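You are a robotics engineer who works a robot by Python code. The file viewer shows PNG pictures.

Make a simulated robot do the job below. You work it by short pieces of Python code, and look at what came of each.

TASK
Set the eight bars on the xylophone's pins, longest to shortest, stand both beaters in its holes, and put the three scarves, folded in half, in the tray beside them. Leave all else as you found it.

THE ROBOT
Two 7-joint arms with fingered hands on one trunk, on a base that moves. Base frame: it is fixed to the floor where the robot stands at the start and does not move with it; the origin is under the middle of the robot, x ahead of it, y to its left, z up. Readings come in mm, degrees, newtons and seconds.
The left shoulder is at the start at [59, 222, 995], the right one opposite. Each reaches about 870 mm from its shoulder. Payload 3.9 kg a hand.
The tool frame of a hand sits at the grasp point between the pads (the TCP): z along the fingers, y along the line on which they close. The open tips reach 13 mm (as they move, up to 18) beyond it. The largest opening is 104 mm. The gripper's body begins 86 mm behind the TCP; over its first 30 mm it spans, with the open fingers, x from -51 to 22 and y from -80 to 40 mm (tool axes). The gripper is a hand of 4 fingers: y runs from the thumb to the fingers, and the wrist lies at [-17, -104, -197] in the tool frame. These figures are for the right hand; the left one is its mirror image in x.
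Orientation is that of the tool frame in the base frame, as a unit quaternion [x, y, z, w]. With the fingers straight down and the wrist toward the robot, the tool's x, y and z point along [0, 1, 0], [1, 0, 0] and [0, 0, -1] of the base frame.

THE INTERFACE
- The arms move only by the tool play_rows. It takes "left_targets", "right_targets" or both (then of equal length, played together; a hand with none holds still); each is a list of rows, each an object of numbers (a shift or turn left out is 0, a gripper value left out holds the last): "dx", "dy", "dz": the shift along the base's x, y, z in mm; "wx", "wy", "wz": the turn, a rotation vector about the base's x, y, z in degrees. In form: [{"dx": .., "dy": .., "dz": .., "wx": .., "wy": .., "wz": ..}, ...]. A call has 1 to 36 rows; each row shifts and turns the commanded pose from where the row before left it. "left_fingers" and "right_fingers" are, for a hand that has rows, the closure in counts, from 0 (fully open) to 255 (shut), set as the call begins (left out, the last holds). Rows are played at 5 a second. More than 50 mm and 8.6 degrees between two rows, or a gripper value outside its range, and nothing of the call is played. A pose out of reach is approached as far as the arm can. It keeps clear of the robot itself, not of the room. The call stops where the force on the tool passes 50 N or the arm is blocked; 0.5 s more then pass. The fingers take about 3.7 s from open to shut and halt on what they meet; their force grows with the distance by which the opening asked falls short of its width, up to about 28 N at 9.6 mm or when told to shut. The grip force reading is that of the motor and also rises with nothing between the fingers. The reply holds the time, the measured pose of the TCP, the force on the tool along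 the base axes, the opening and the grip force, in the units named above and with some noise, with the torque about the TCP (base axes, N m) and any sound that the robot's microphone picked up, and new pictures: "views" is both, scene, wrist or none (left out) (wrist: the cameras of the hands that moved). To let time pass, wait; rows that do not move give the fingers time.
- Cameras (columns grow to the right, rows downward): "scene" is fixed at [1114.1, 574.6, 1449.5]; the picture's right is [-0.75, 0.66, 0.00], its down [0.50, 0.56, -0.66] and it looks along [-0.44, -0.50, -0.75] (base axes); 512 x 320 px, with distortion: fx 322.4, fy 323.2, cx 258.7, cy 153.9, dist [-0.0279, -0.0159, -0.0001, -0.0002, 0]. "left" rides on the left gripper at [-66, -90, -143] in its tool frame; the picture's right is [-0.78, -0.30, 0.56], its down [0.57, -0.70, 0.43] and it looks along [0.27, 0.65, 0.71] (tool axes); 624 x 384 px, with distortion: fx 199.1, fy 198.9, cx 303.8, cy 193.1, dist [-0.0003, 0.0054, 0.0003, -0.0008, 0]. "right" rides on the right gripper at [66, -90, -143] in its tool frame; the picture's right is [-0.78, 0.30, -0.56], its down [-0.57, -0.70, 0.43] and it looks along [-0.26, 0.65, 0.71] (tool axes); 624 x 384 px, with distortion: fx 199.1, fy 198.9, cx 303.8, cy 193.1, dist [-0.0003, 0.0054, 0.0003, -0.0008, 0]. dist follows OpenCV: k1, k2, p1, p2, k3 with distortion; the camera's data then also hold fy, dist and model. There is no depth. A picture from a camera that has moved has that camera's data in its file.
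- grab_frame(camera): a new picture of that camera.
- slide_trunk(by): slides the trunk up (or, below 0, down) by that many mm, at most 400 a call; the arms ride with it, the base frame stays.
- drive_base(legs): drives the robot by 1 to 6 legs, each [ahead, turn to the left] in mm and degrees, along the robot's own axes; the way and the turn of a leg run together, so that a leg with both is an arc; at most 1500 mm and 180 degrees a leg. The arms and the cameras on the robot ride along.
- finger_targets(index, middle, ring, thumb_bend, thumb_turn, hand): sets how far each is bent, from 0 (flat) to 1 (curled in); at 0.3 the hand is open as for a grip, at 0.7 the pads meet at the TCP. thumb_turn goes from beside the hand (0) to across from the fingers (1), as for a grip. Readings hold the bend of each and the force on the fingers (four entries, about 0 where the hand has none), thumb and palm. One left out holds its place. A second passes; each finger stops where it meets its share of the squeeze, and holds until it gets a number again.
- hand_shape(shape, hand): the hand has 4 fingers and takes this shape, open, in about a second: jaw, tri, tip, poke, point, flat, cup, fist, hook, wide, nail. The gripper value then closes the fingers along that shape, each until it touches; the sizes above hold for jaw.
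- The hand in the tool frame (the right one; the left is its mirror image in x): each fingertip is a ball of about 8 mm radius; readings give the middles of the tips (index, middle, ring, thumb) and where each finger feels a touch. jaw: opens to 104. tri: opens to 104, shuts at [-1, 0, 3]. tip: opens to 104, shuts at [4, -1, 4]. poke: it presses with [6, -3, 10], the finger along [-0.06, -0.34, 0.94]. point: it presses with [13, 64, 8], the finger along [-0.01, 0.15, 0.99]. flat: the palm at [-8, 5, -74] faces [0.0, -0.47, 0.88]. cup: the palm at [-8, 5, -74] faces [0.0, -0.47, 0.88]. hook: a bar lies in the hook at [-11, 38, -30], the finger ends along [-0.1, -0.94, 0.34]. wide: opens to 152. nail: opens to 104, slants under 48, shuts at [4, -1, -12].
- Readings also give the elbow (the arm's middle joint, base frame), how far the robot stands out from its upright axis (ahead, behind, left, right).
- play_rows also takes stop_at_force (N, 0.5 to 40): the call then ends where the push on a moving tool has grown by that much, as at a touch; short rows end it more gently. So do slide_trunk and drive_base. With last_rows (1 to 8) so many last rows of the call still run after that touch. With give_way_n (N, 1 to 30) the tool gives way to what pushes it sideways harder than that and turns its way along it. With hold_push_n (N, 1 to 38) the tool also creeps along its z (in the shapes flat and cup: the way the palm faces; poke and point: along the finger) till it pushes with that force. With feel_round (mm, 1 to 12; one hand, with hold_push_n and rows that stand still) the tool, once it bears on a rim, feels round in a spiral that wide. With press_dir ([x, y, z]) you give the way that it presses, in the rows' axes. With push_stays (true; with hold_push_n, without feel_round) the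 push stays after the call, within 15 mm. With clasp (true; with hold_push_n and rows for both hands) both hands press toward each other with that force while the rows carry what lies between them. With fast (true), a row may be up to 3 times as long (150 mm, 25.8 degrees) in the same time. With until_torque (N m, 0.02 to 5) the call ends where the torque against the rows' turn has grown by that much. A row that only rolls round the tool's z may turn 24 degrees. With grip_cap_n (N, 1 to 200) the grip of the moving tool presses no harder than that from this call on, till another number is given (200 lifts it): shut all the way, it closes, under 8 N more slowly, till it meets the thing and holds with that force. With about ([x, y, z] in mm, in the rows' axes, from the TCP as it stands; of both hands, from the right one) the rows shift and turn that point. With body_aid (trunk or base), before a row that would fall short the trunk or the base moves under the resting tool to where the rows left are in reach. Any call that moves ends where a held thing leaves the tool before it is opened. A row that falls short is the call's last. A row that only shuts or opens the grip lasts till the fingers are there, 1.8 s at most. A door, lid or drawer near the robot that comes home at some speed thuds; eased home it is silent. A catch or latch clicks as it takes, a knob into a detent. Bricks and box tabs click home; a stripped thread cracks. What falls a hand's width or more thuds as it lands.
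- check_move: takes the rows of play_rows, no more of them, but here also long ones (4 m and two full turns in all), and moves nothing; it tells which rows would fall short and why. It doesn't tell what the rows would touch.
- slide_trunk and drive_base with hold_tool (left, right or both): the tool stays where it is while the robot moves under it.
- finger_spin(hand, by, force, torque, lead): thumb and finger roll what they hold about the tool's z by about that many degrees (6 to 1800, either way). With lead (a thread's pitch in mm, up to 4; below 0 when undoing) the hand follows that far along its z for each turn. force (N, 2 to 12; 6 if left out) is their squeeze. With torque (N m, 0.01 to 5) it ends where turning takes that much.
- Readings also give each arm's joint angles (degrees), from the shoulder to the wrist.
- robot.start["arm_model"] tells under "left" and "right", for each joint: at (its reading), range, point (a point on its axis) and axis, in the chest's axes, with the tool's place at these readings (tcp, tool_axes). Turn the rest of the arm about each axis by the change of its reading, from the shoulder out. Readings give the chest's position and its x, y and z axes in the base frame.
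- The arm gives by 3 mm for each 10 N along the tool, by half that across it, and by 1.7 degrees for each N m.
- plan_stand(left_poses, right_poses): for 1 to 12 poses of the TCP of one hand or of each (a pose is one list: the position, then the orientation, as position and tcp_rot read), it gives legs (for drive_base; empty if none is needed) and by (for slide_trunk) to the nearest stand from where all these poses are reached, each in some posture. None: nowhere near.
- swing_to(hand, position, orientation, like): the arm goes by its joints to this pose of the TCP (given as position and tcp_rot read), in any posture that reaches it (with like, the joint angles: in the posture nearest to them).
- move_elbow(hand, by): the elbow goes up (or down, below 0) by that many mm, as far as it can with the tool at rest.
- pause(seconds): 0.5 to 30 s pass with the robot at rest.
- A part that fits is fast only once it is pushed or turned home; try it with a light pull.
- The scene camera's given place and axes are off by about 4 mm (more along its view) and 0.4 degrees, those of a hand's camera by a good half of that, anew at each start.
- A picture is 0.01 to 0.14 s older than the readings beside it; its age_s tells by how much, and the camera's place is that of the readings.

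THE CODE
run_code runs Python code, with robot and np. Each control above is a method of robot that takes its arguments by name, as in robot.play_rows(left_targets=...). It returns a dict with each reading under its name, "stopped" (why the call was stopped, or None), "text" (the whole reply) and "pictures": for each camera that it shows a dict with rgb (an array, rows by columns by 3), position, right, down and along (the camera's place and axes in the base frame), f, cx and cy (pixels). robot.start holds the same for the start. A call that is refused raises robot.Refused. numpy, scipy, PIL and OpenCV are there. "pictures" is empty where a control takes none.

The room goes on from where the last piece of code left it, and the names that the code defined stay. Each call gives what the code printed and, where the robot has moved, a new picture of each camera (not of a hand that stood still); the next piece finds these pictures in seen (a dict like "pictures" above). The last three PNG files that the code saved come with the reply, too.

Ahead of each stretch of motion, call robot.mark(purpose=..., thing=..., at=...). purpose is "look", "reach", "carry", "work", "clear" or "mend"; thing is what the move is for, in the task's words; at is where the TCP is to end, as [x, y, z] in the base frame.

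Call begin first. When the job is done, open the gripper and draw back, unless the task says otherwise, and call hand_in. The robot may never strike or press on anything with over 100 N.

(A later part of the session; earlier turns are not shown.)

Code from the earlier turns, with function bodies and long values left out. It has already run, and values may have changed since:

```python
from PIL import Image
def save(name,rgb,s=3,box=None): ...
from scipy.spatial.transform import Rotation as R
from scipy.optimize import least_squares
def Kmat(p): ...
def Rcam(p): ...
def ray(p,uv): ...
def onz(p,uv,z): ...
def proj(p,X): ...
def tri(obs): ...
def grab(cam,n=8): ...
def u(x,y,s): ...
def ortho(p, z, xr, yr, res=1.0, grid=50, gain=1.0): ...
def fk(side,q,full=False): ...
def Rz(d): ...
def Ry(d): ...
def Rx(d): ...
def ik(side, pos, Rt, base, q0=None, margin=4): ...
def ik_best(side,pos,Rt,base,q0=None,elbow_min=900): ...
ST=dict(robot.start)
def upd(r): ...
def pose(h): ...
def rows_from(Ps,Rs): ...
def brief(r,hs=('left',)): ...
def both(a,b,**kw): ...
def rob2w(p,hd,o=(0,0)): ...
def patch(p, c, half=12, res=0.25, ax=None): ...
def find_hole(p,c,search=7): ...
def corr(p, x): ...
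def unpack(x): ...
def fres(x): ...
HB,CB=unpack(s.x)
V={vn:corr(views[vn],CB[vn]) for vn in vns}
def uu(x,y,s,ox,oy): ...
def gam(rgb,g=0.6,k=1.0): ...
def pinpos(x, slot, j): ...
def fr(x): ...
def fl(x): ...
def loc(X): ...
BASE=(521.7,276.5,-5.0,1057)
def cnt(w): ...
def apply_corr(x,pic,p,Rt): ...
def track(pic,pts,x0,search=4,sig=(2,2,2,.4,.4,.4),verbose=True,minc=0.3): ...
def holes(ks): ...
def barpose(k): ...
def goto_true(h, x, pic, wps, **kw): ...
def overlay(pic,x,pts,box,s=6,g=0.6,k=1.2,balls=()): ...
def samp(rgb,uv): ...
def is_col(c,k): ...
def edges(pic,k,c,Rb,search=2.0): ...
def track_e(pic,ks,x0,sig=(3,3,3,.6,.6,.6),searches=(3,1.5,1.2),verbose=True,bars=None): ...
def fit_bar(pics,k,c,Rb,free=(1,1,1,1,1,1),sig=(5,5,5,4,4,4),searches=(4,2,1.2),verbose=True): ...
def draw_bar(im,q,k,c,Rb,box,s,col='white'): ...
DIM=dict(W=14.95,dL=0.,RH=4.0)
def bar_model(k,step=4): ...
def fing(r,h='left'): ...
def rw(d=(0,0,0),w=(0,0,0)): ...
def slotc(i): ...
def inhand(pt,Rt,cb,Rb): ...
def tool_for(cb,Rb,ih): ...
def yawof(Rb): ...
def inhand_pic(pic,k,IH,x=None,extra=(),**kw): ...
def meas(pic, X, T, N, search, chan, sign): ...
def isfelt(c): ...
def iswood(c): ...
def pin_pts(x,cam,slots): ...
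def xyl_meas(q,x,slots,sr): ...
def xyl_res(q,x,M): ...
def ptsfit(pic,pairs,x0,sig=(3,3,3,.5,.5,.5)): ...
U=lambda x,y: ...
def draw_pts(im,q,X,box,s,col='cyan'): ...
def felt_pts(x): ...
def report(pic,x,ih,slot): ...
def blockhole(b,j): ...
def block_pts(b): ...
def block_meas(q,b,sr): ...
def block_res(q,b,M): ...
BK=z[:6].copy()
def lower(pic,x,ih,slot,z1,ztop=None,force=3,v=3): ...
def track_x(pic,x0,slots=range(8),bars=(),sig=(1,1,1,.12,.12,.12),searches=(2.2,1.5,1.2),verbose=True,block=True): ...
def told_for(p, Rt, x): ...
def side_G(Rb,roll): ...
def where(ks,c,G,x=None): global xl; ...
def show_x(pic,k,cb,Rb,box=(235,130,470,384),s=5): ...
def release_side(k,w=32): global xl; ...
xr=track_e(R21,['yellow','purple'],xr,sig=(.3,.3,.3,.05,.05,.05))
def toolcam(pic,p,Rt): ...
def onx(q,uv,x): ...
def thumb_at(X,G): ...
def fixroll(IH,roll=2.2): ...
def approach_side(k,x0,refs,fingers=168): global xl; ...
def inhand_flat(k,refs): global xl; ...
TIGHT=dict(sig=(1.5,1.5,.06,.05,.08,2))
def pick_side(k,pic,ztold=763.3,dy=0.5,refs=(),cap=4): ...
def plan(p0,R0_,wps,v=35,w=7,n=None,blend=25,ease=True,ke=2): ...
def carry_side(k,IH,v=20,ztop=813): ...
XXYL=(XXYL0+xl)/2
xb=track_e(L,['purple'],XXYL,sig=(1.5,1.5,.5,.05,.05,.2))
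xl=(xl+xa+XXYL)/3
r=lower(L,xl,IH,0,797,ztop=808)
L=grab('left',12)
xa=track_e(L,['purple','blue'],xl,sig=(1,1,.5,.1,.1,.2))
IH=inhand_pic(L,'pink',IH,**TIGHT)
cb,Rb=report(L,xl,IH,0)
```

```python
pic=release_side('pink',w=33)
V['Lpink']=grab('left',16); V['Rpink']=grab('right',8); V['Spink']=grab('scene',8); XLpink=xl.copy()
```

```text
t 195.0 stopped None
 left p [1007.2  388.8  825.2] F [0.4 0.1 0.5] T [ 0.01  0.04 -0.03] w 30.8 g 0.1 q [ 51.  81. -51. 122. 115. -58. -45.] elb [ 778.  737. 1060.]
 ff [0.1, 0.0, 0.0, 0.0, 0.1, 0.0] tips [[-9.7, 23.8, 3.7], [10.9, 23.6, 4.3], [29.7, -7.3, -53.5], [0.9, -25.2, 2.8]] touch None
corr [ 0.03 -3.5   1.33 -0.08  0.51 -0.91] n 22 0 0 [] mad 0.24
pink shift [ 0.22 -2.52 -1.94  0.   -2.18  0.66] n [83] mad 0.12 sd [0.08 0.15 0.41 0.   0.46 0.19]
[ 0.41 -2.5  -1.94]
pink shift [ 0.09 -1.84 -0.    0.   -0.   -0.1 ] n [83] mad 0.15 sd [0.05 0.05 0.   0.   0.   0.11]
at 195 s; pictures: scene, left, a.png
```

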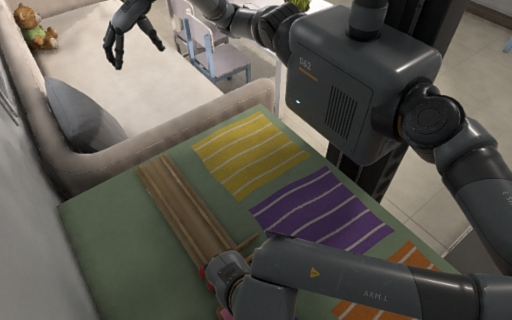

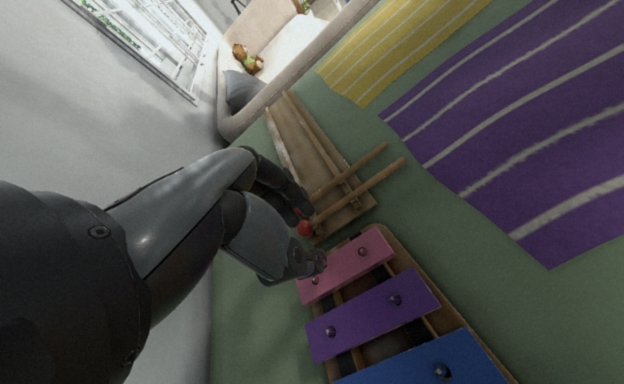

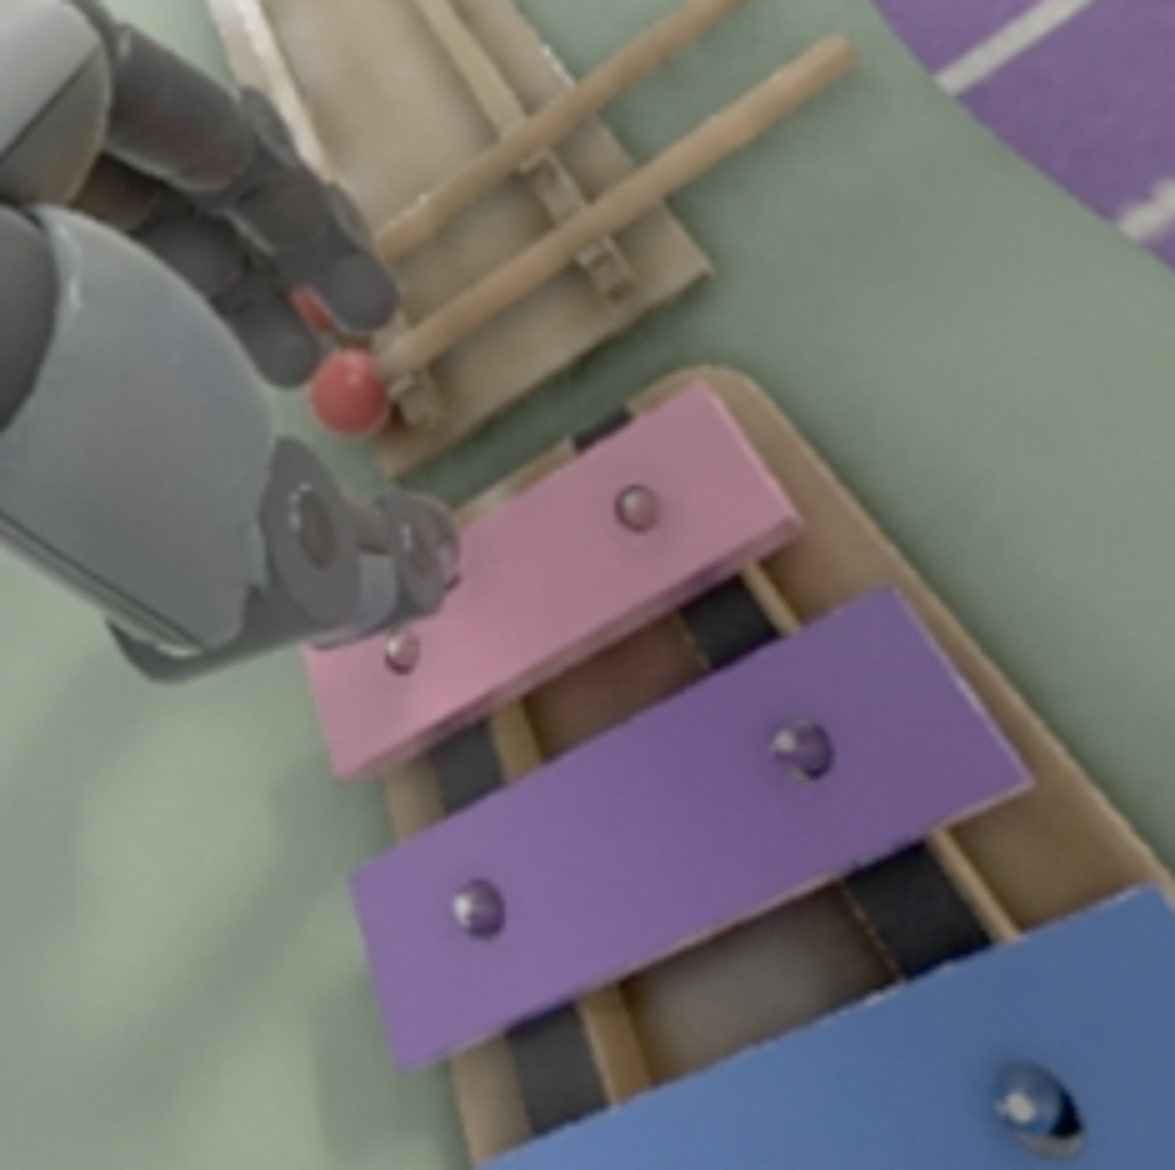

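```python
def up_G(psi,tilt=0):
    z=np.array([np.cos(np.radians(psi)),np.sin(np.radians(psi)),0]); x=np.array([0,0,1.]); y=np.cross(z,x)
    G=np.c_[x,y,z]
    return G@Ry(tilt)
q0=ST['left_joint angles']
for h in (1,0):
  for psi in (0,15,30,45,60,75,90):
    p=blockhole(BK,h).copy(); p[2]=875
    q,e,el,m=ik_best('left',p,up_G(psi),BASE,q0)
    print(h,psi,q.round(),round(e,1),el.round(),round(m))
```

```text
1 0 [ -4. 114. -55. 103.  64.  68. -66.] 0.0 [ 651.  765. 1150.] 33
1 15 [-37.  56.  17. 104.  -3.  28. -30.] 0.1 [511. 739. 933.] 29
1 30 [-35.  45.  16. 116.   3.   6. -44.] 0.0 [498. 706. 890.] 28
1 45 [ 11. 115. -64. 115. -59. -58.  78.] 0.0 [ 648.  762. 1160.] 29
1 60 [-30.  86.  -9. 116. -44. -57.  40.] 0.0 [ 596.  782. 1035.] 28
1 75 [-13.  71. -18. 115. -37. -71.  19.] 0.0 [618. 764. 953.] 29
1 90 [ -0.  59. -22. 109. -37. -86.   8.] 0.0 [659. 731. 898.] 29
0 0 [ 30. 120. -97. 111.  59.  75. -70.] 0.0 [ 622.  758. 1174.] 27
0 15 [ 29. 125. -94. 125.  78.  66. -83.] 0.0 [ 611.  749. 1194.] 19
0 30 [ 28. 125. -90. 114. -89. -63. 102.] 0.0 [ 614.  748. 1194.] 22
0 45 [-40.  27.  22. 121. -53.   1.   1.] 0.1 [449. 632. 854.] 23
0 60 [-41.  43.  11. 124. -58. -33.  14.] 0.0 [468. 694. 898.] 20
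0 75 [-31.  52.  -1. 124. -49. -61.   9.] 0.0 [522. 722. 900.] 20
0 90 [-16.  61. -15. 120. -41. -87.  10.] 0.0 [595. 743. 910.] 24
at 195 s; pictures: none, as the robot has not moved
```

```python
BT=dict(rb=11.,rs=4.5,L=146.)   # L: ball centre to the handle's end
def bt_dir(yaw,pitch):  # ball -> handle end
    y,p=np.radians([yaw,pitch]); return np.array([-np.cos(y)*np.cos(p),-np.sin(y)*np.cos(p),np.sin(p)])
def bt_pts(c,d,cam,D=None,s0=14):
    D=D or BT; P=[];T=[];N=[];K=[]
    v=c-cam; dist=np.linalg.norm(v); v/=dist; e1=np.cross(v,d); e1/=np.linalg.norm(e1); e2=np.cross(v,e1)
    for a in np.radians(np.arange(0,360,12)):
        n=np.cos(a)*e1+np.sin(a)*e2
        if n@d>0.8*np.linalg.norm(d-(d@v)*v): continue
        P.append(c+D['rb']*n);T.append(np.cross(v,n));N.append(n);K.append(0)
    for s in np.arange(s0,D['L']-6,3.):
        X=c+s*d; n=np.cross(X-cam,d); n/=np.linalg.norm(n)
        for g in(-1,1): P.append(X+g*D['rs']*n);T.append(d);N.append(g*n);K.append(1)
    X=c+(D['L']-D['rs'])*d; v=X-cam; v/=np.linalg.norm(v); e1=np.cross(v,d); e1/=np.linalg.norm(e1); e2=d-(d@v)*v; e2/=np.linalg.norm(e2)
    for a in np.radians(np.arange(-60,61,20)):
        n=np.cos(a)*e2+np.sin(a)*e1; P.append(X+D['rs']*n);T.append(np.cross(v,n));N.append(n);K.append(2)
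    return np.array(P),np.array(T),np.array(N),np.array(K)
def show_bt(pic,x,bts,box,s):
    im=overlay(pic,x,[],box,s); q=corr(pic,x)
    for c,d in bts: draw_pts(im,q,bt_pts(c,d,q['position'])[0],box,s,'cyan')
    return im
B1=(np.array([1026,298,764.]),bt_dir(-4.2,0)); B2=(np.array([1029,332,764.]),bt_dir(-4.2,0))
def autobox(pic,x,P,m=15):
    uv=proj(corr(pic,x),P); a=np.floor(uv.min(0)-m).astype(int); b=np.ceil(uv.max(0)+m).astype(int); return (int(a[0]),int(a[1]),int(b[0]),int(b[1]))
PP=np.array([B1[0],B2[0],B1[0]+146*B1[1],B2[0]+146*B2[1]])
views=[(V['Lpink'],XLpink),(V['L3'],CB['L3']),(V['R3'],CB['R3']),(V['S0'],CB['S0']),(V['L2'],CB['L2']),(V['R2'],CB['R2'])]
ims=[]
for p,x in views:
    box=autobox(p,x,PP); s=int(max(2,min(640/(box[2]-box[0]),640/(box[3]-box[1])))); print(box,s,p['position']); ims.append(show_bt(p,x,[B1,B2],box,s))
W=Image.new('RGB',(1950,1300))
for i,im in enumerate(ims): W.paste(im,(650*(i%3),650*(i//3)))
W.save('a.png')
```

```text
(282, 128, 419, 244) 4 [948.4 487.6 966.1]
(380, 276, 561, 389) 3 [ 945.64  304.67 1105.1 ]
(-375, 13, 7, 87) 2 [ 782.82  -82.13 1151.97]
(189, 216, 282, 297) 6 [1114.84  578.1  1449.11]
(321, 160, 432, 218) 5 [ 869.23  516.04 1104.53]
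(-14, 141, 169, 217) 3 [ 927.57  100.   1151.87]
at 195 s; pictures: a.png
```

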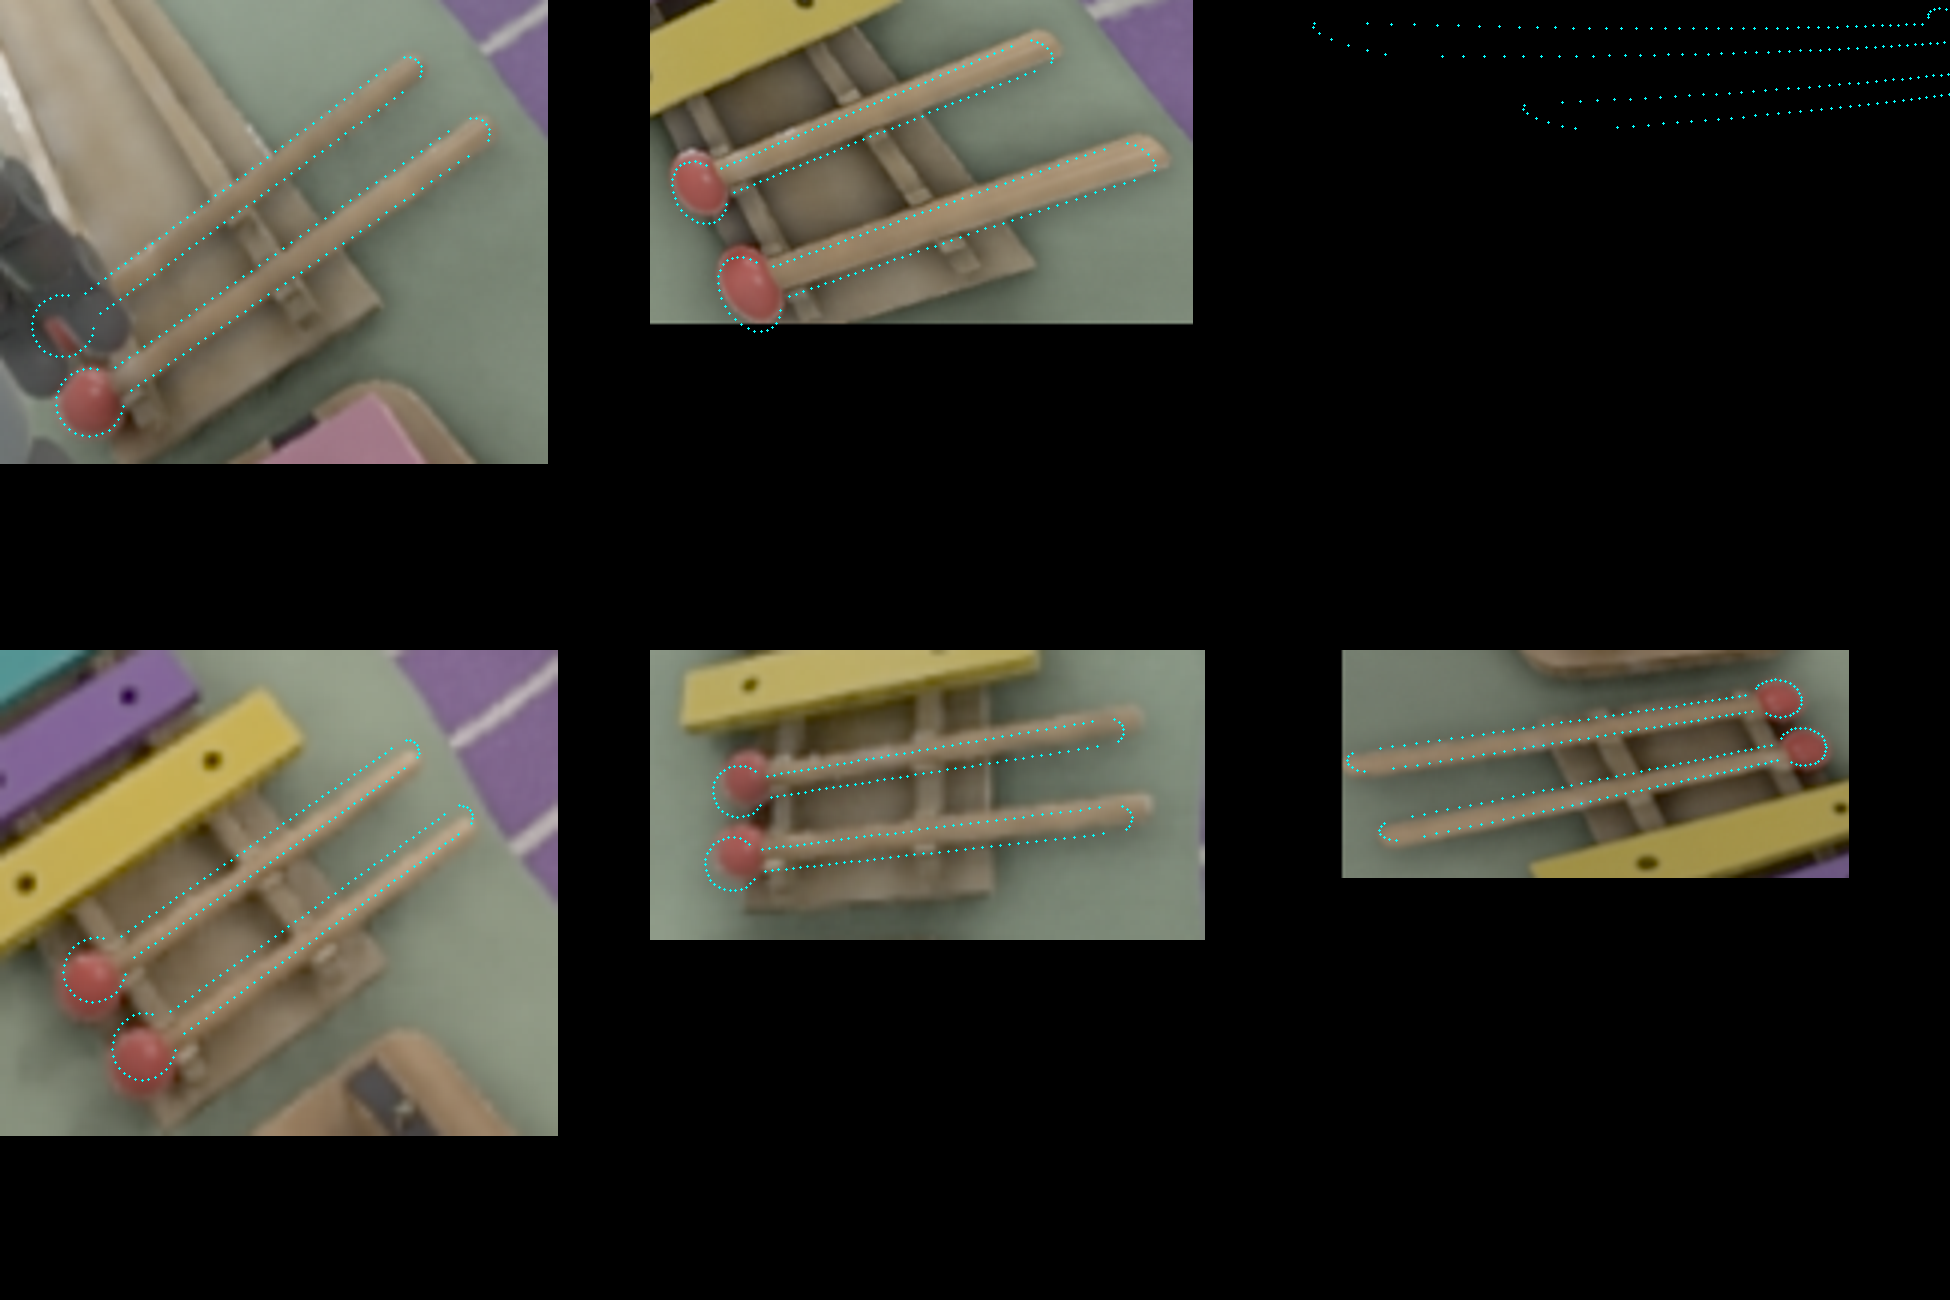

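```python
def bt_meas(q,c,d,sr,D=None,anybg=False,s0=14):
    P,T,N,K=bt_pts(c,d,q['position'],D,s0)
    ok,m,n,ci,co=meas(q,P,T,N,sr,(1,-1,0),-1)
    red=lambda c:(c[:,0]>1.45*c[:,1])&(c[:,0]>1.4*c[:,2])
    tan=lambda c:(c[:,0]>1.08*c[:,1])&(c[:,1]>1.08*c[:,2])&~red(c)
    grn=lambda c:(c[:,1]>1.02*c[:,0])
    good=np.where(K==0,red(ci)&~red(co),tan(ci)&grn(co))
    return ok&good,m,n,K
def fit_bts(views,B,D,srs=(4,2.5,1.5),vsig=.6):
    x=np.r_[B[0][0],-4.2,0,B[1][0],-4.2,0,D['rb'],D['rs'],D['L'],np.zeros(3*len(views))]
    def un(x): return [(x[0:3],bt_dir(x[3],x[4])),(x[5:8],bt_dir(x[8],x[9]))],dict(rb=x[10],rs=x[11],L=x[12])
    for sr in srs:
        Bc,Dc=un(x); D0=dict(Dc); qs=[corr(p,xx+np.r_[x[13+3*i:16+3*i],0,0,0]) for i,(p,xx) in enumerate(views)]
        M=[[bt_meas(q,c,d,sr,Dc) for c,d in Bc] for q in qs]
        def f(x):
            Bc,Dc=un(x); e=[]
            for i,(p,xx) in enumerate(views):
                q=corr(p,xx+np.r_[x[13+3*i:16+3*i],0,0,0])
                for j,(c,d) in enumerate(Bc):
                    ok,m,n,K=M[i][j]; P0,T0,N0,K0=PT[i][j]
                    s=SS[i][j]; P=np.where((K==0)[:,None],c+Dc['rb']*N0,np.where((K==1)[:,None],c+s[:,None]*d+Dc['rs']*N0,c+(Dc['L']-Dc['rs'])*d+Dc['rs']*N0))
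                    e.append(((proj(q,P[ok])-m[ok])*n[ok]).sum(1)/.3 if ok.any() else np.zeros(0))
            return np.r_[np.concatenate(e),x[13:]/vsig,x[4]/1.,x[9]/1.]
        PT=[[bt_pts(c,d,q['position'],Dc) for c,d in Bc] for q in qs]; SS=[[(PT[i][j][0]-Bc[j][0])@Bc[j][1] for j in(0,1)] for i in range(len(qs))]
        s=least_squares(f,x,loss='soft_l1'); x=s.x
        print([[int(m[0].sum()) for m in mm] for mm in M],np.median(np.abs(s.fun))*.3)
    print(x[:5],x[5:10],x[10:13],x[13:].reshape(-1,3)); return un(x),x
views=[(V['Lpink'],XLpink),(V['L3'],CB['L3']),(V['S0'],CB['S0']),(V['L2'],CB['L2']),(V['R2'],CB['R2']),(V['Rpink'],xr)]
(Bs,Dd),xx=fit_bts(views,[B1,B2],BT)
ims=[]
BT=Dd
for i,(p,x) in enumerate(views):
    x=x+np.r_[xx[13+3*i:16+3*i],0,0,0]
    box=autobox(p,x,PP); s=int(max(2,min(640/(box[2]-box[0]),640/(box[3]-box[1])))); ims.append(show_bt(p,x,Bs,box,s))
W=Image.new('RGB',(1950,1100))
for i,im in enumerate(ims): W.paste(im,(650*(i%3),550*(i//3)))
W.save('a.png')
```

```text
[[51, 55], [53, 42], [52, 50], [47, 48], [45, 51], [6, 0]] 0.14169819092459876
[[46, 56], [58, 49], [52, 51], [51, 53], [47, 49], [7, 0]] 0.11702270577340804
[[43, 56], [58, 51], [53, 51], [51, 53], [45, 47], [7, 0]] 0.1171725300076171
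[1026.33  296.05  763.21   -4.55   -0.28] [1029.06  330.73  762.82   -4.56   -0.12] [ 10.9    4.57 147.91] [[-0.14 -0.43  0.08]
 [ 2.85  0.57 -3.12]
 [-3.83 -4.09  0.81]
 [ 4.2   3.52 -0.02]
 [-0.2   0.06  0.41]
 [-0.29 -0.13 -0.33]]
at 195 s; pictures: a.png
```

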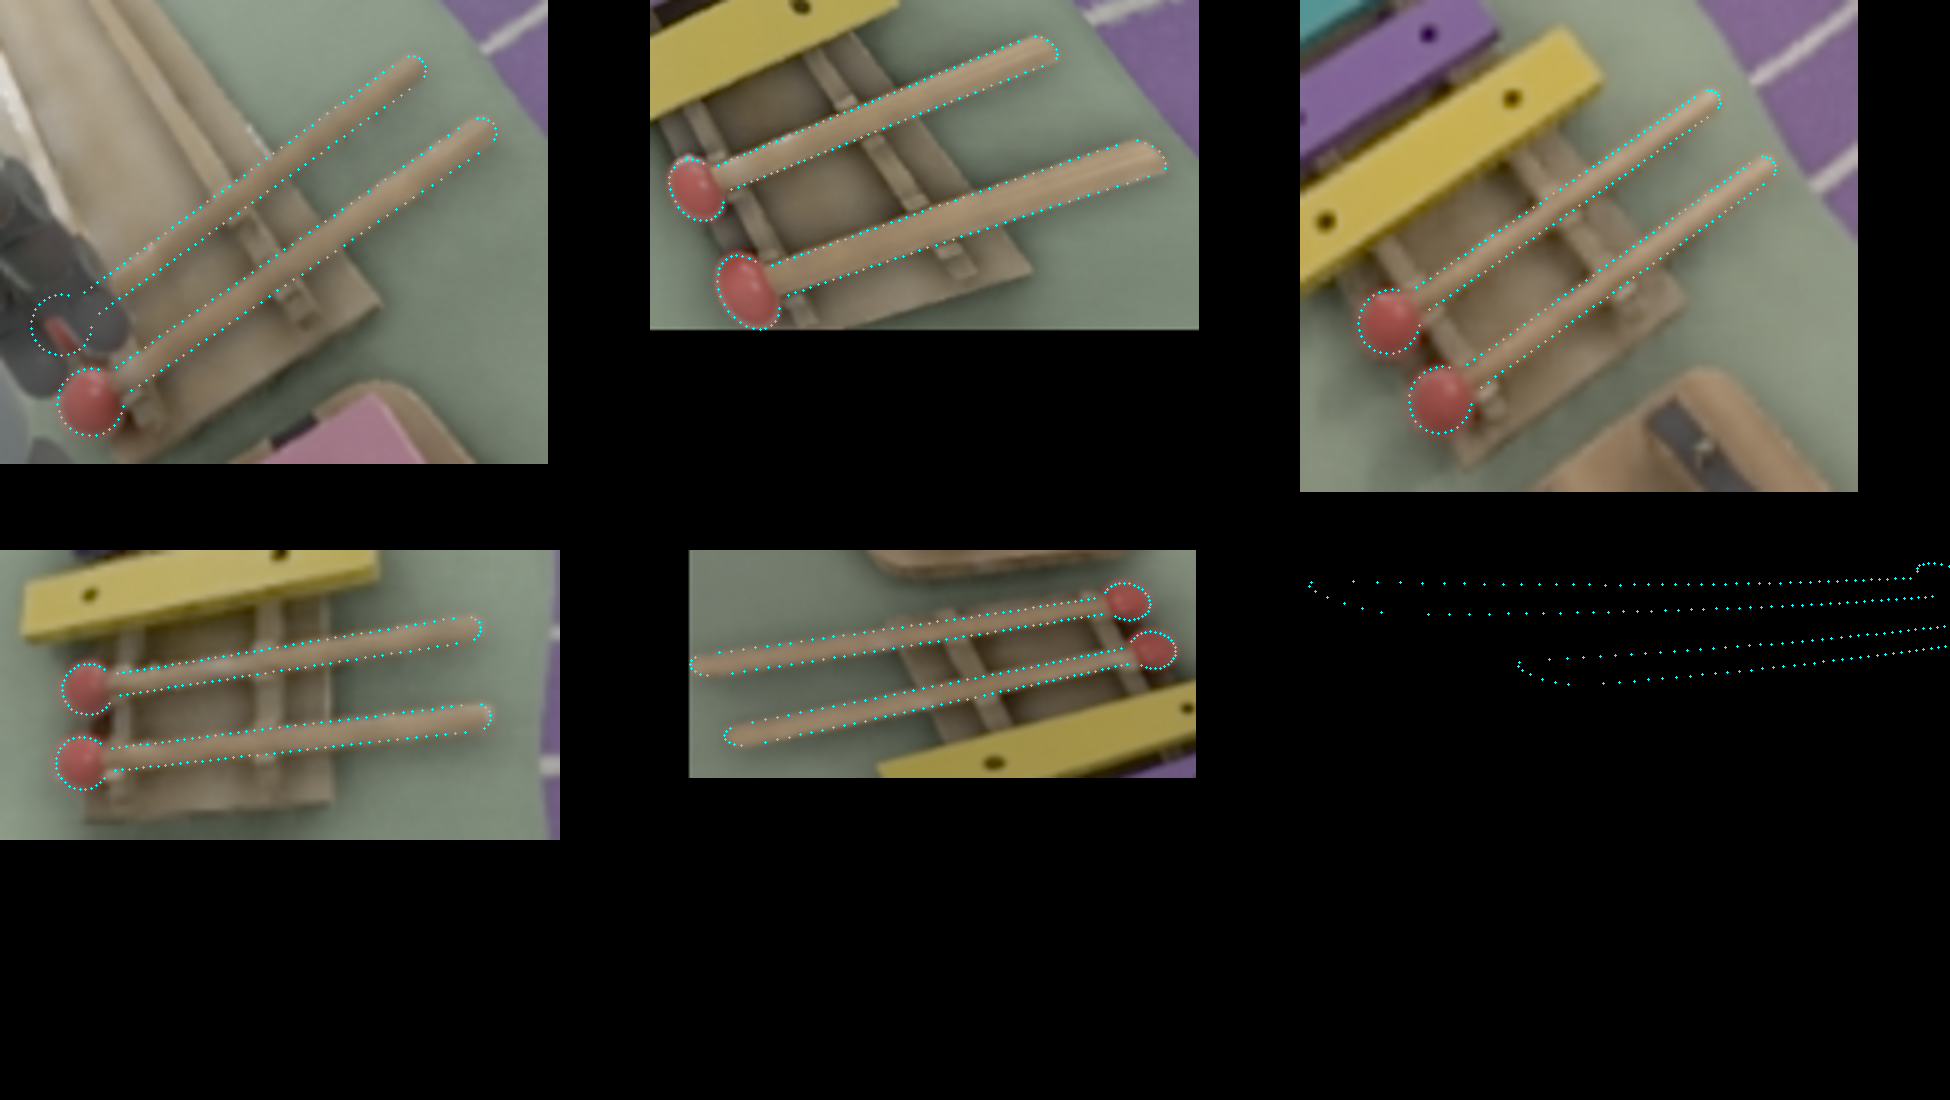

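```python
Z6=np.zeros(6)
views=[(V['Lpink'],XLpink),(V['L3'],Z6),(V['S0'],Z6),(V['L2'],Z6),(V['R2'],Z6)]
(Bs,Dd),xx=fit_bts(views,Bs,BT); BT=Dd
a=ortho(corr(V['Lpink'],XLpink),760,(860,1060),(260,380),0.2,10,1.3); b=ortho(V['L3'],760,(860,1060),(260,380),0.2,10,1.3); c_=ortho(V['S0'],760,(860,1060),(260,380),0.2,10,1.3)
W=Image.new('RGB',(1820,1000)); W.paste(a,(0,0)); W.paste(b,(610,0)); W.paste(c_,(1220,0)); W.save('a.png')
```

```text
[[52, 55], [58, 52], [52, 51], [53, 54], [46, 49]] 0.09258274578432144
[[42, 55], [58, 51], [51, 51], [51, 53], [47, 46]] 0.09010474638107775
[[40, 55], [58, 51], [52, 51], [51, 53], [47, 46]] 0.08614608893172421
[1027.34  297.15  762.92   -4.13   -0.22] [1029.83  331.62  762.69   -4.26   -0.14] [ 10.9    4.57 148.24] [[ 0.55  0.22  0.34]
 [ 0.11 -0.37 -1.75]
 [-0.35 -0.1   0.33]
 [-0.25  0.06  0.71]
 [ 0.02  0.15 -0.8 ]]
at 195 s; pictures: a.png
```

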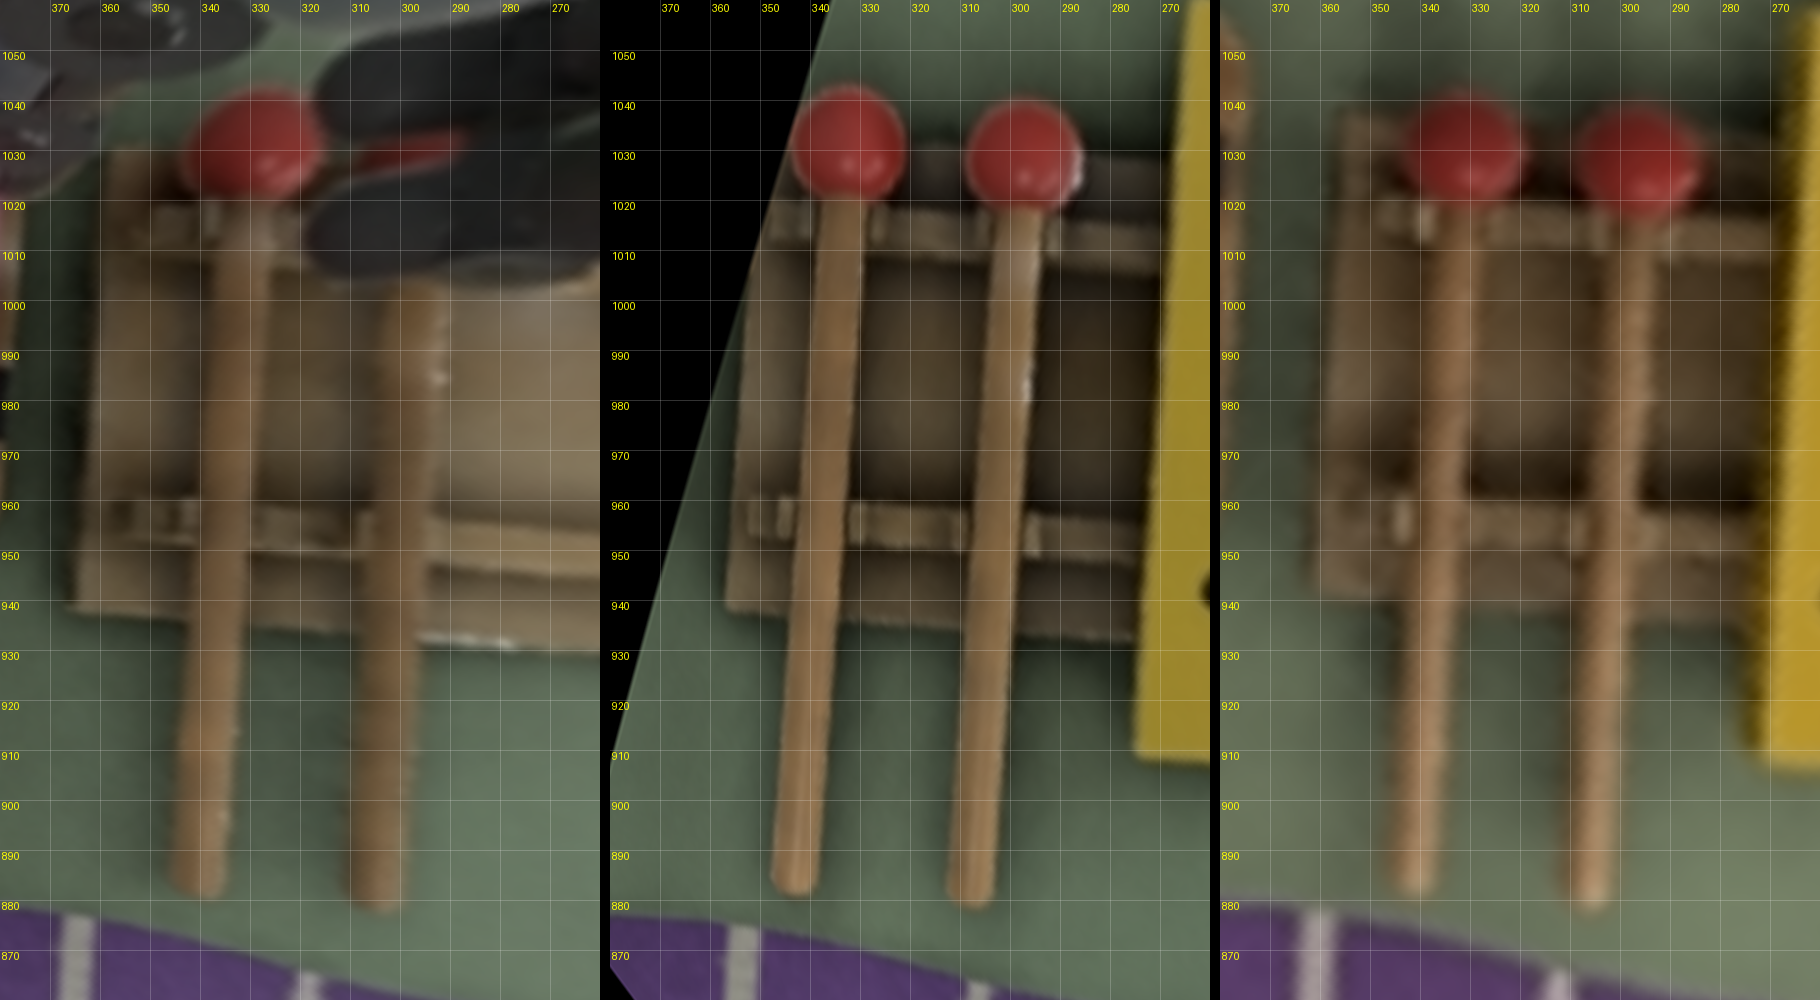

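```python
def bt_grasp(B,s=43.5,roll=1.5):
    c,d=B; yaw=np.degrees(np.arctan2(-d[1],-d[0])); G=side_G(Rz(yaw),roll); return c+s*d-G@[0,0,3.7],G
def track_bt(pic,B,x0,sig=(1.5,1.5,.6,.1,.1,.15),srs=(3,1.5,1.2)):
    x=np.array(x0,float); x00=x.copy()
    for sr in srs:
        q=corr(pic,x); E=[]
        for c,d in B:
            P=bt_pts(c,d,q['position'])[0]; ok,m,n,K=bt_meas(q,c,d,sr); E.append((P[ok],m[ok],n[ok]))
        X,M,Nn=[np.concatenate([e[i] for e in E]) for i in range(3)]
        f=lambda x: np.r_[((proj(corr(pic,x),X)-M)*Nn).sum(1)/.3,(x-x00)/np.array(sig)]
        s=least_squares(f,x,loss='soft_l1'); x=s.x
    print('corr',x,'n',len(X),'mad %.2f'%(np.median(np.abs(s.fun[:-6]))*.3)); return x
pg,G=bt_grasp(Bs[0]); print(pg,G)
x0=np.array([-1.,-2.7,2.6,.05,.4,-.55])
ph,Rh=told_for(pg+[0,0,24],G,x0)
rows=plan(*pose('left'),[(ph+[4,22,24],Rh),(ph,Rh)],v=28,blend=18)
robot.mark(purpose='reach',thing='first beater',at=[float(v) for v in pg])
r=upd(robot.play_rows(left_targets=rows,left_fingers=cnt(15))); brief(r); fing(r)
L=grab('left',12); xl=track_bt(L,Bs,x0); pt,Rt=apply_corr(xl,L,*pose('left')); print(G.T@(pt-pg),np.degrees(R.from_matrix(Rt@G.T).as_rotvec()))
show_bt(L,xl,Bs,(260,130,470,300),5).save('a.png')
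```

```text
[983.96 300.38 766.46] [[ 1.   -0.07 -0.  ]
 [-0.07 -1.   -0.03]
 [-0.    0.03 -1.  ]]
t 196.7 stopped None
 left p [986.8 302.9 787.9] F [0.3 0.2 0.4] T [ 0.    0.02 -0.03] w 11.5 g 0.1 q [ 54.  68. -61. 125.  96. -52. -29.] elb [ 819.  704. 1027.]
 ff [0.1, 0.1, 0.0, 0.0, 0.1, 0.0] tips [[-8.1, 14.4, 4.2], [10.9, 13.7, 3.3], [29.7, -7.3, -53.5], [-0.1, -15.5, 3.0]] touch None
corr [-0.76 -3.2   1.79  0.01  0.49 -0.62] n 96 mad 0.09
[ -0.11   1.91 -22.66] [ 0.24  0.21 -0.05]
at 197 s; pictures: scene, left, a.png
```

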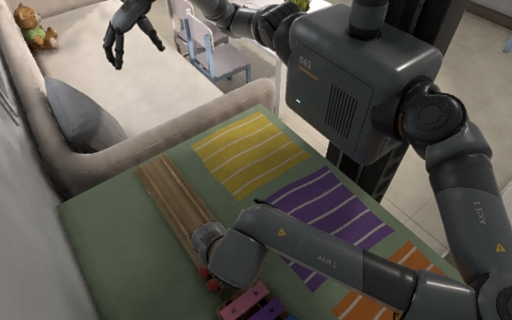

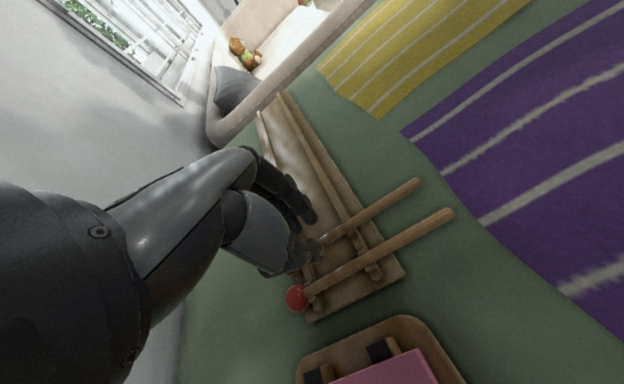

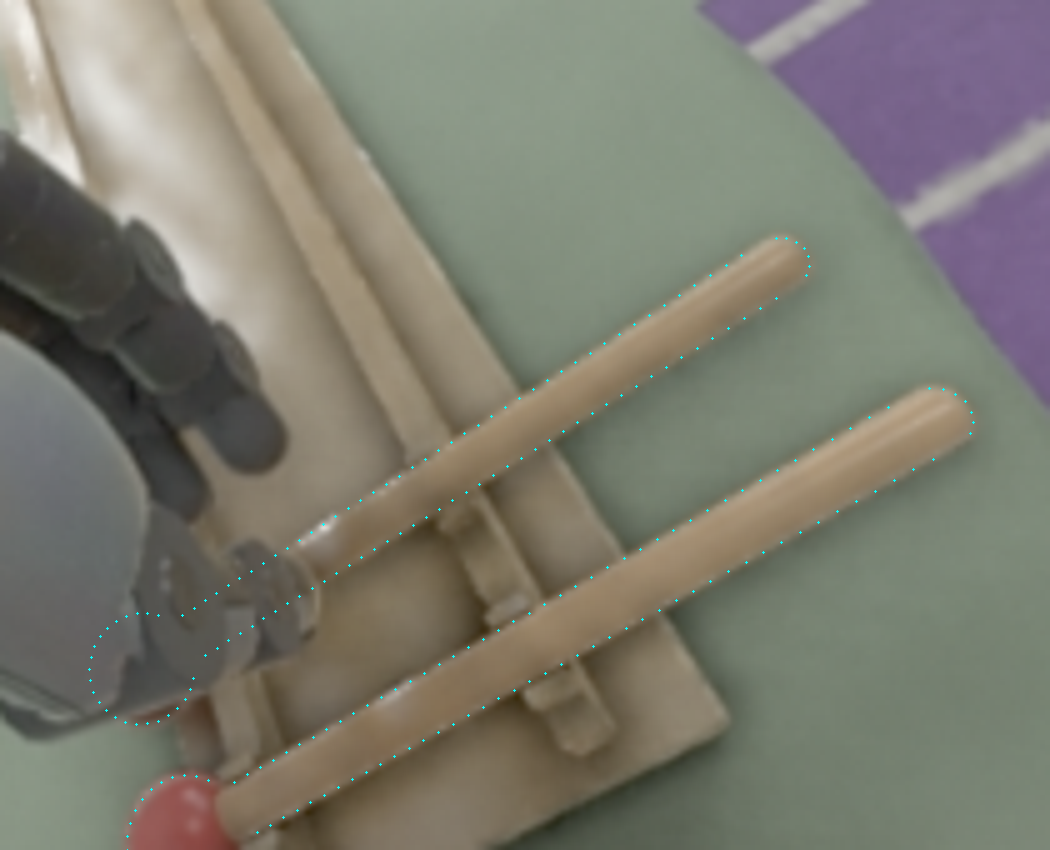

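```python
tgt=pg+G@[0,0.5,0.5]
rows=plan(pt,Rt,[(tgt+[0,0,14],G),(tgt,G)],v=7,blend=3)
r=upd(robot.play_rows(left_targets=rows,left_fingers=cnt(18),stop_at_force=4)); brief(r); fing(r)
L=grab('left',10); xl=track_bt(L,Bs,xl); pt,Rt=apply_corr(xl,L,*pose('left')); print(G.T@(pt-pg))
if not r['stopped']:
    r=upd(robot.play_rows(left_targets=[rw(),rw(),rw()],left_fingers=255,grip_cap_n=5)); brief(r); fing(r)
    L=grab('left',12); xl=track_bt(L,Bs[1:],xl,sig=(.5,.5,.3,.05,.05,.05))
show_bt(L,xl,Bs,(260,130,490,310),5).save('a.png')
```

```text
t 198.4 stopped None
 left p [986.6 304.3 764.3] F [0.2 0.2 0.8] T [ 0.02 -0.01 -0.02] w 14.6 g 0.1 q [ 52.  68. -62. 124.  93. -49. -29.] elb [ 816.  704. 1017.]
 ff [0.0, 0.0, 0.0, 0.0, 0.0, 0.1] tips [[-8.1, 16.0, 4.1], [11.3, 15.5, 4.0], [29.7, -7.3, -53.5], [-0.4, -16.3, 2.9]] touch None
corr [-0.67 -3.03  1.98 -0.04  0.55 -0.69] n 95 mad 0.09
[-0.56 -0.04  0.69]
t 199.9 stopped None
 left p [986.7 304.3 764.5] F [-0.4  0.   1. ] T [ 0.05 -0.09  0.02] w 3.0 g 4.8 q [ 52.  68. -62. 124.  93. -49. -29.] elb [ 816.  704. 1017.]
 ff [3.3, 2.3, 0.1, 0.0, 5.5, 0.0] tips [[-7.1, 9.9, 3.9], [11.0, 11.4, 4.2], [29.5, -6.8, -59.8], [0.0, -11.3, 2.7]] touch [[-7.0, 3.9, 3.6], [10.9, 3.4, 4.0], None, [0.2, -3.6, 2.8]]
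corr [-0.67 -2.95  1.99 -0.04  0.55 -0.7 ] n 58 mad 0.08
at 200 s; pictures: scene, left, a.png
```

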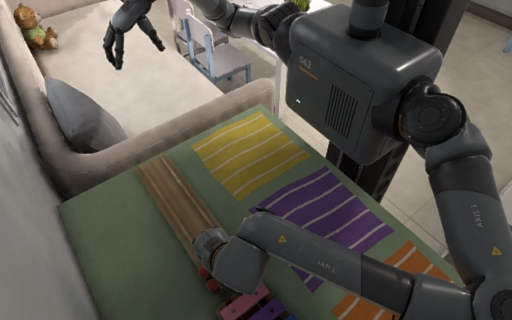

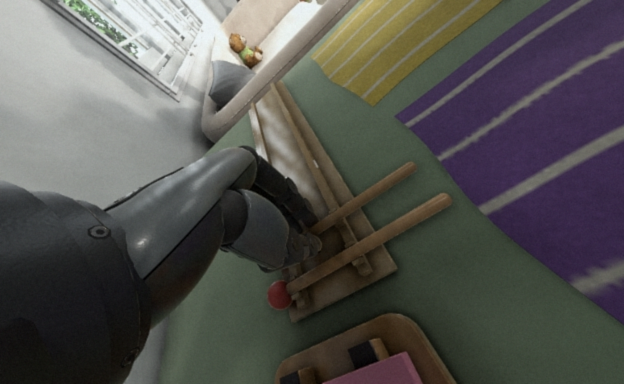

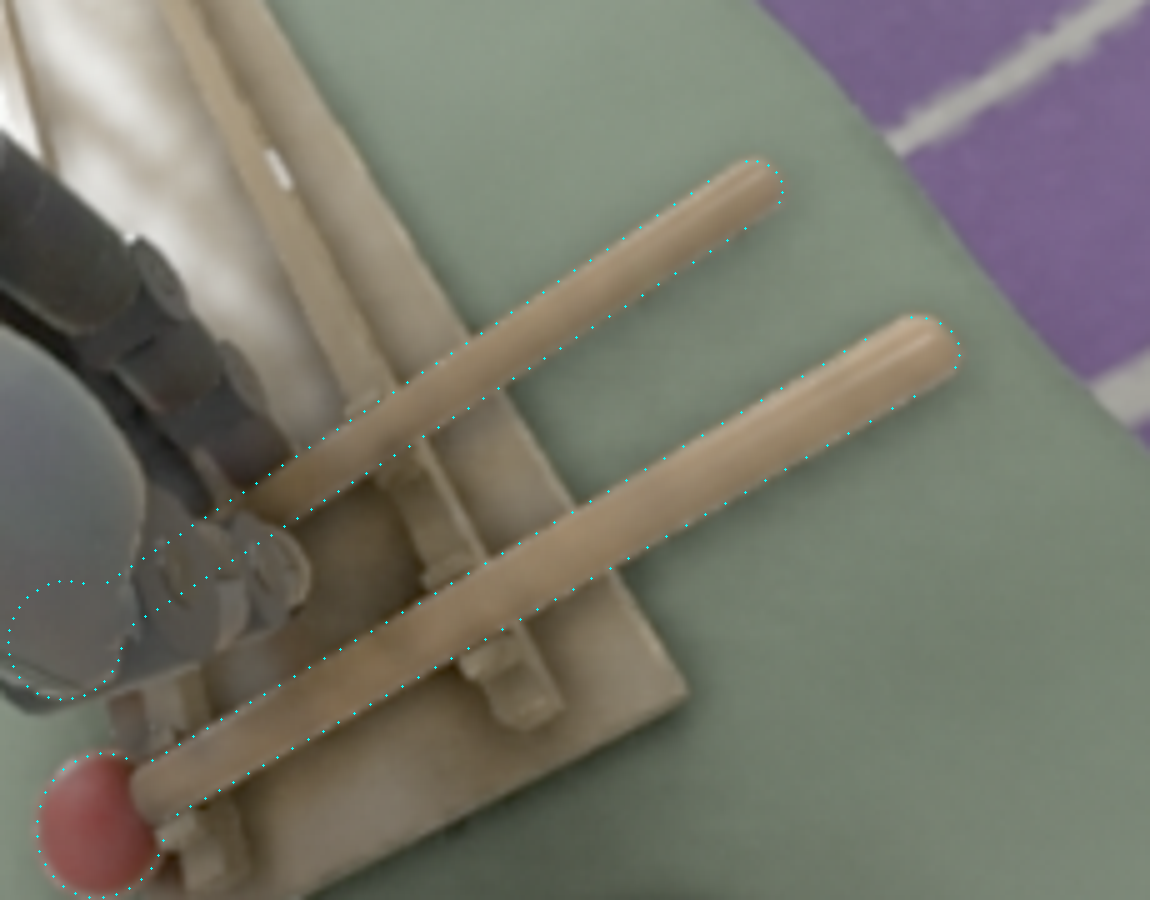

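```python
def bt_fit1(q,c,d,srs=(2,1.2),sig=(.5,.5,.5,.5,.5),anyb=True):
    # small change of one beater, rotation about the grasp point
    e1=np.cross(d,[0.3,0.2,1.] if abs(d[2])<.7 else [1.,0,0]); e1/=np.linalg.norm(e1); e2=np.cross(d,e1); g=c+43.5*d
    def un(x):
        dd=d+np.radians(x[3])*e1+np.radians(x[4])*e2; dd/=np.linalg.norm(dd); return g+x[:3]-43.5*dd,dd
    x=np.zeros(5)
    for sr in srs:
        c1,d1=un(x); ok,m,n,K=bt_meas(q,c1,d1,sr); P,T,N,K=bt_pts(c1,d1,q['position']); s=(P-c1)@d1; off=P-c1-s[:,None]*d1
        def f(x):
            c2,d2=un(x); return np.r_[((proj(q,(c2+s[:,None]*d2+off)[ok])-m[ok])*n[ok]).sum(1)/.3,x/np.array(sig)]
        r_=least_squares(f,x,loss='soft_l1'); x=r_.x
    print(' beater fit',x,'n',ok.sum(),'mad %.2f'%(np.median(np.abs(r_.fun[:-5]))*.3)); return un(x)
pt,Rt=apply_corr(xl,L,*pose('left'))
c1,d1=bt_fit1(corr(L,xl),*Bs[0],sig=(.3,.5,.05,.5,.5))
IB=(Rt.T@(c1-pt),Rt.T@d1); print(IB, IB[0]+BT['L']*IB[1]); LB1=L
def bt_tool(IB,tip,psi):
    G=up_G(psi); dn=G@IB[1]; ax=np.cross(dn,[0,0,-1.]); G=R.from_rotvec(ax/np.linalg.norm(ax)*np.arcsin(np.linalg.norm(ax))).as_matrix()@G
    return tip-G@(IB[0]+BT['L']*IB[1]),G
def slerp(A,B,a): return R.from_rotvec(a*R.from_matrix(B@A.T).as_rotvec()).as_matrix()@A
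def sim(rows,h='left',base=None,every=3):
    p,Rm=pose(h); q=np.array(ST[h+'_joint angles'])
    for i,w in enumerate(rows):
        p=p+[w.get('dx',0),w.get('dy',0),w.get('dz',0)]; Rm=R.from_rotvec(np.radians([w.get('wx',0),w.get('wy',0),w.get('wz',0)])).as_matrix()@Rm
        q,e,el,m=ik_best(h,p,Rm,base or BASE,q)
        if i%every==0 or i==len(rows)-1: print(i,p.round(),q.round(),round(e,1),el.round(),round(m),'tip z',round((p+Rm@[-105,0,3])[2]))
def bt_carry_rows(IB,hole,psi,x0,hov=17):
    p0,R0_=pose('left'); tip=blockhole(BK,hole)+[0,0,hov]
    pH,RH=told_for(*bt_tool(IB,tip,psi),x0)
    a=lambda f,z: np.r_[p0[:2]+f*(pH[:2]-p0[:2]),z]
    return plan(p0,R0_,[(p0+[0,0,22],R0_),(a(.08,835),slerp(R0_,RH,.03)),(a(.35,895),slerp(R0_,RH,.35)),(a(.9,pH[2]+14),slerp(R0_,RH,.97)),(pH,RH)],v=24,w=5.5,blend=14,ke=5),pH
rows,pH=bt_carry_rows(IB,1,50,np.array([-1,-3,2,0,.4,-.5])); print(len(rows)); sim(rows)
print(robot.check_move(left_targets=rows)['text'])
```

```text
beater fit [-0.24  0.04 -0.   -0.01 -0.04] n 37 mad 0.09
(array([43.73,  0.26,  3.22]), array([-1., -0., -0.])) [-104.51   -0.34    3.18]
28
0 [987. 304. 768.] [ 31.  52. -37. 123.  81. -70. -30.] 0.0 [784. 682. 913.] 21 tip z 764
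3 [988. 315. 801.] [ 28.  49. -29. 125.  80. -78. -29.] 0.0 [779. 675. 899.] 19 tip z 795
6 [996. 362. 845.] [ 25.  55. -19. 132.  80. -81. -28.] 0.0 [762. 700. 916.] 12 tip z 828
9 [1007.  425.  876.] [ 15.  60.  -8. 141.  69. -81. -28.] 0.0 [720. 727. 922.] 3 tip z 834
12 [1017.  488.  898.] [  13.    8.    3.  144.   24. -113.  -63.] 0.2 [710. 523. 784.] 0 tip z 834
15 [1028.  554.  906.] [  20.  -23.   17.  144.   -7. -104. -102.] 1.5 [710. 371. 810.] 0 tip z 823
18 [1039.  620.  915.] [  15.  -23.   23.  144.   -3.  -85. -109.] 9.6 [692. 378. 801.] 0 tip z 818
21 [1050.  685.  923.] [-38.  64.  12. 134. -22. -38.  -1.] 0.0 [526. 756. 961.] 10 tip z 819
24 [1059.  741.  920.] [-35.  57.  12. 123. -42. -29.  10.] 0.0 [519. 738. 928.] 21 tip z 815
27 [1063.  763.  913.] [-34.  54.  13. 118. -48. -25.  14.] 0.0 [518. 732. 917.] 26 tip z 808
left hand would fall short: row 15, 16, 17, 18, 19, 20, 21, 22, 23, 24 (row 15: the arm would meet the robot's body; short by 14.0 mm and 3.0 degrees; another posture of the arm reaches the last pose; with body_aid the robot looks for a place from which the rows are in reach)
left fingertips at the last pose, as now bent (base frame): [[1073.0, 760.0, 906.0], [1074.0, 759.0, 925.0], [1019.0, 722.0, 943.0], [1057.0, 773.0, 914.0]]
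at 200 s; pictures: scene
```

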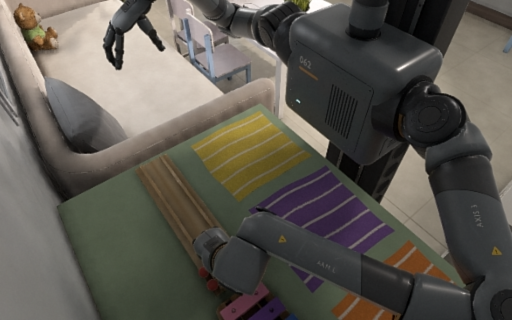

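```python
def bt_carry_rows(IB,hole,psi,x0,hov=17,sched=((.08,835,.0,0),(.45,880,.1,15),(.8,925,.6,15),(.97,None,.97,0))):
    p0,R0_=pose('left'); tip=blockhole(BK,hole)+[0,0,hov]
    pH,RH=told_for(*bt_tool(IB,tip,psi),x0)
    a=lambda f,z,dx: np.r_[p0[:2]+f*(pH[:2]-p0[:2])+[dx,0],z or pH[2]+12]
    return plan(p0,R0_,[(p0+[0,0,22],R0_)]+[(a(f,z,dx),slerp(R0_,RH,g)) for f,z,g,dx in sched]+[(pH,RH)],v=26,w=6,blend=14,ke=4),pH
for psi in (30,40,50,60):
  for sched in (((.08,835,.0,0),(.45,880,.1,15),(.8,925,.6,15),(.97,None,.97,0)),((.08,835,.0,0),(.6,880,.05,15),(.9,930,.5,15),(1,None,.97,0))):
    rows,pH=bt_carry_rows(IB,1,psi,np.array([-1,-3,2,0,.4,-.5]),sched=sched)
    print(psi,len(rows),robot.check_move(left_targets=rows)['text'][:260].split('\n')[0])
```

```text
30 29 every row is in reach
30 32 every row is in reach
40 30 every row is in reach
40 33 every row is in reach
50 30 every row is in reach
50 33 every row is in reach
60 31 every row is in reach
60 34 every row is in reach
at 200 s; pictures: scene
```

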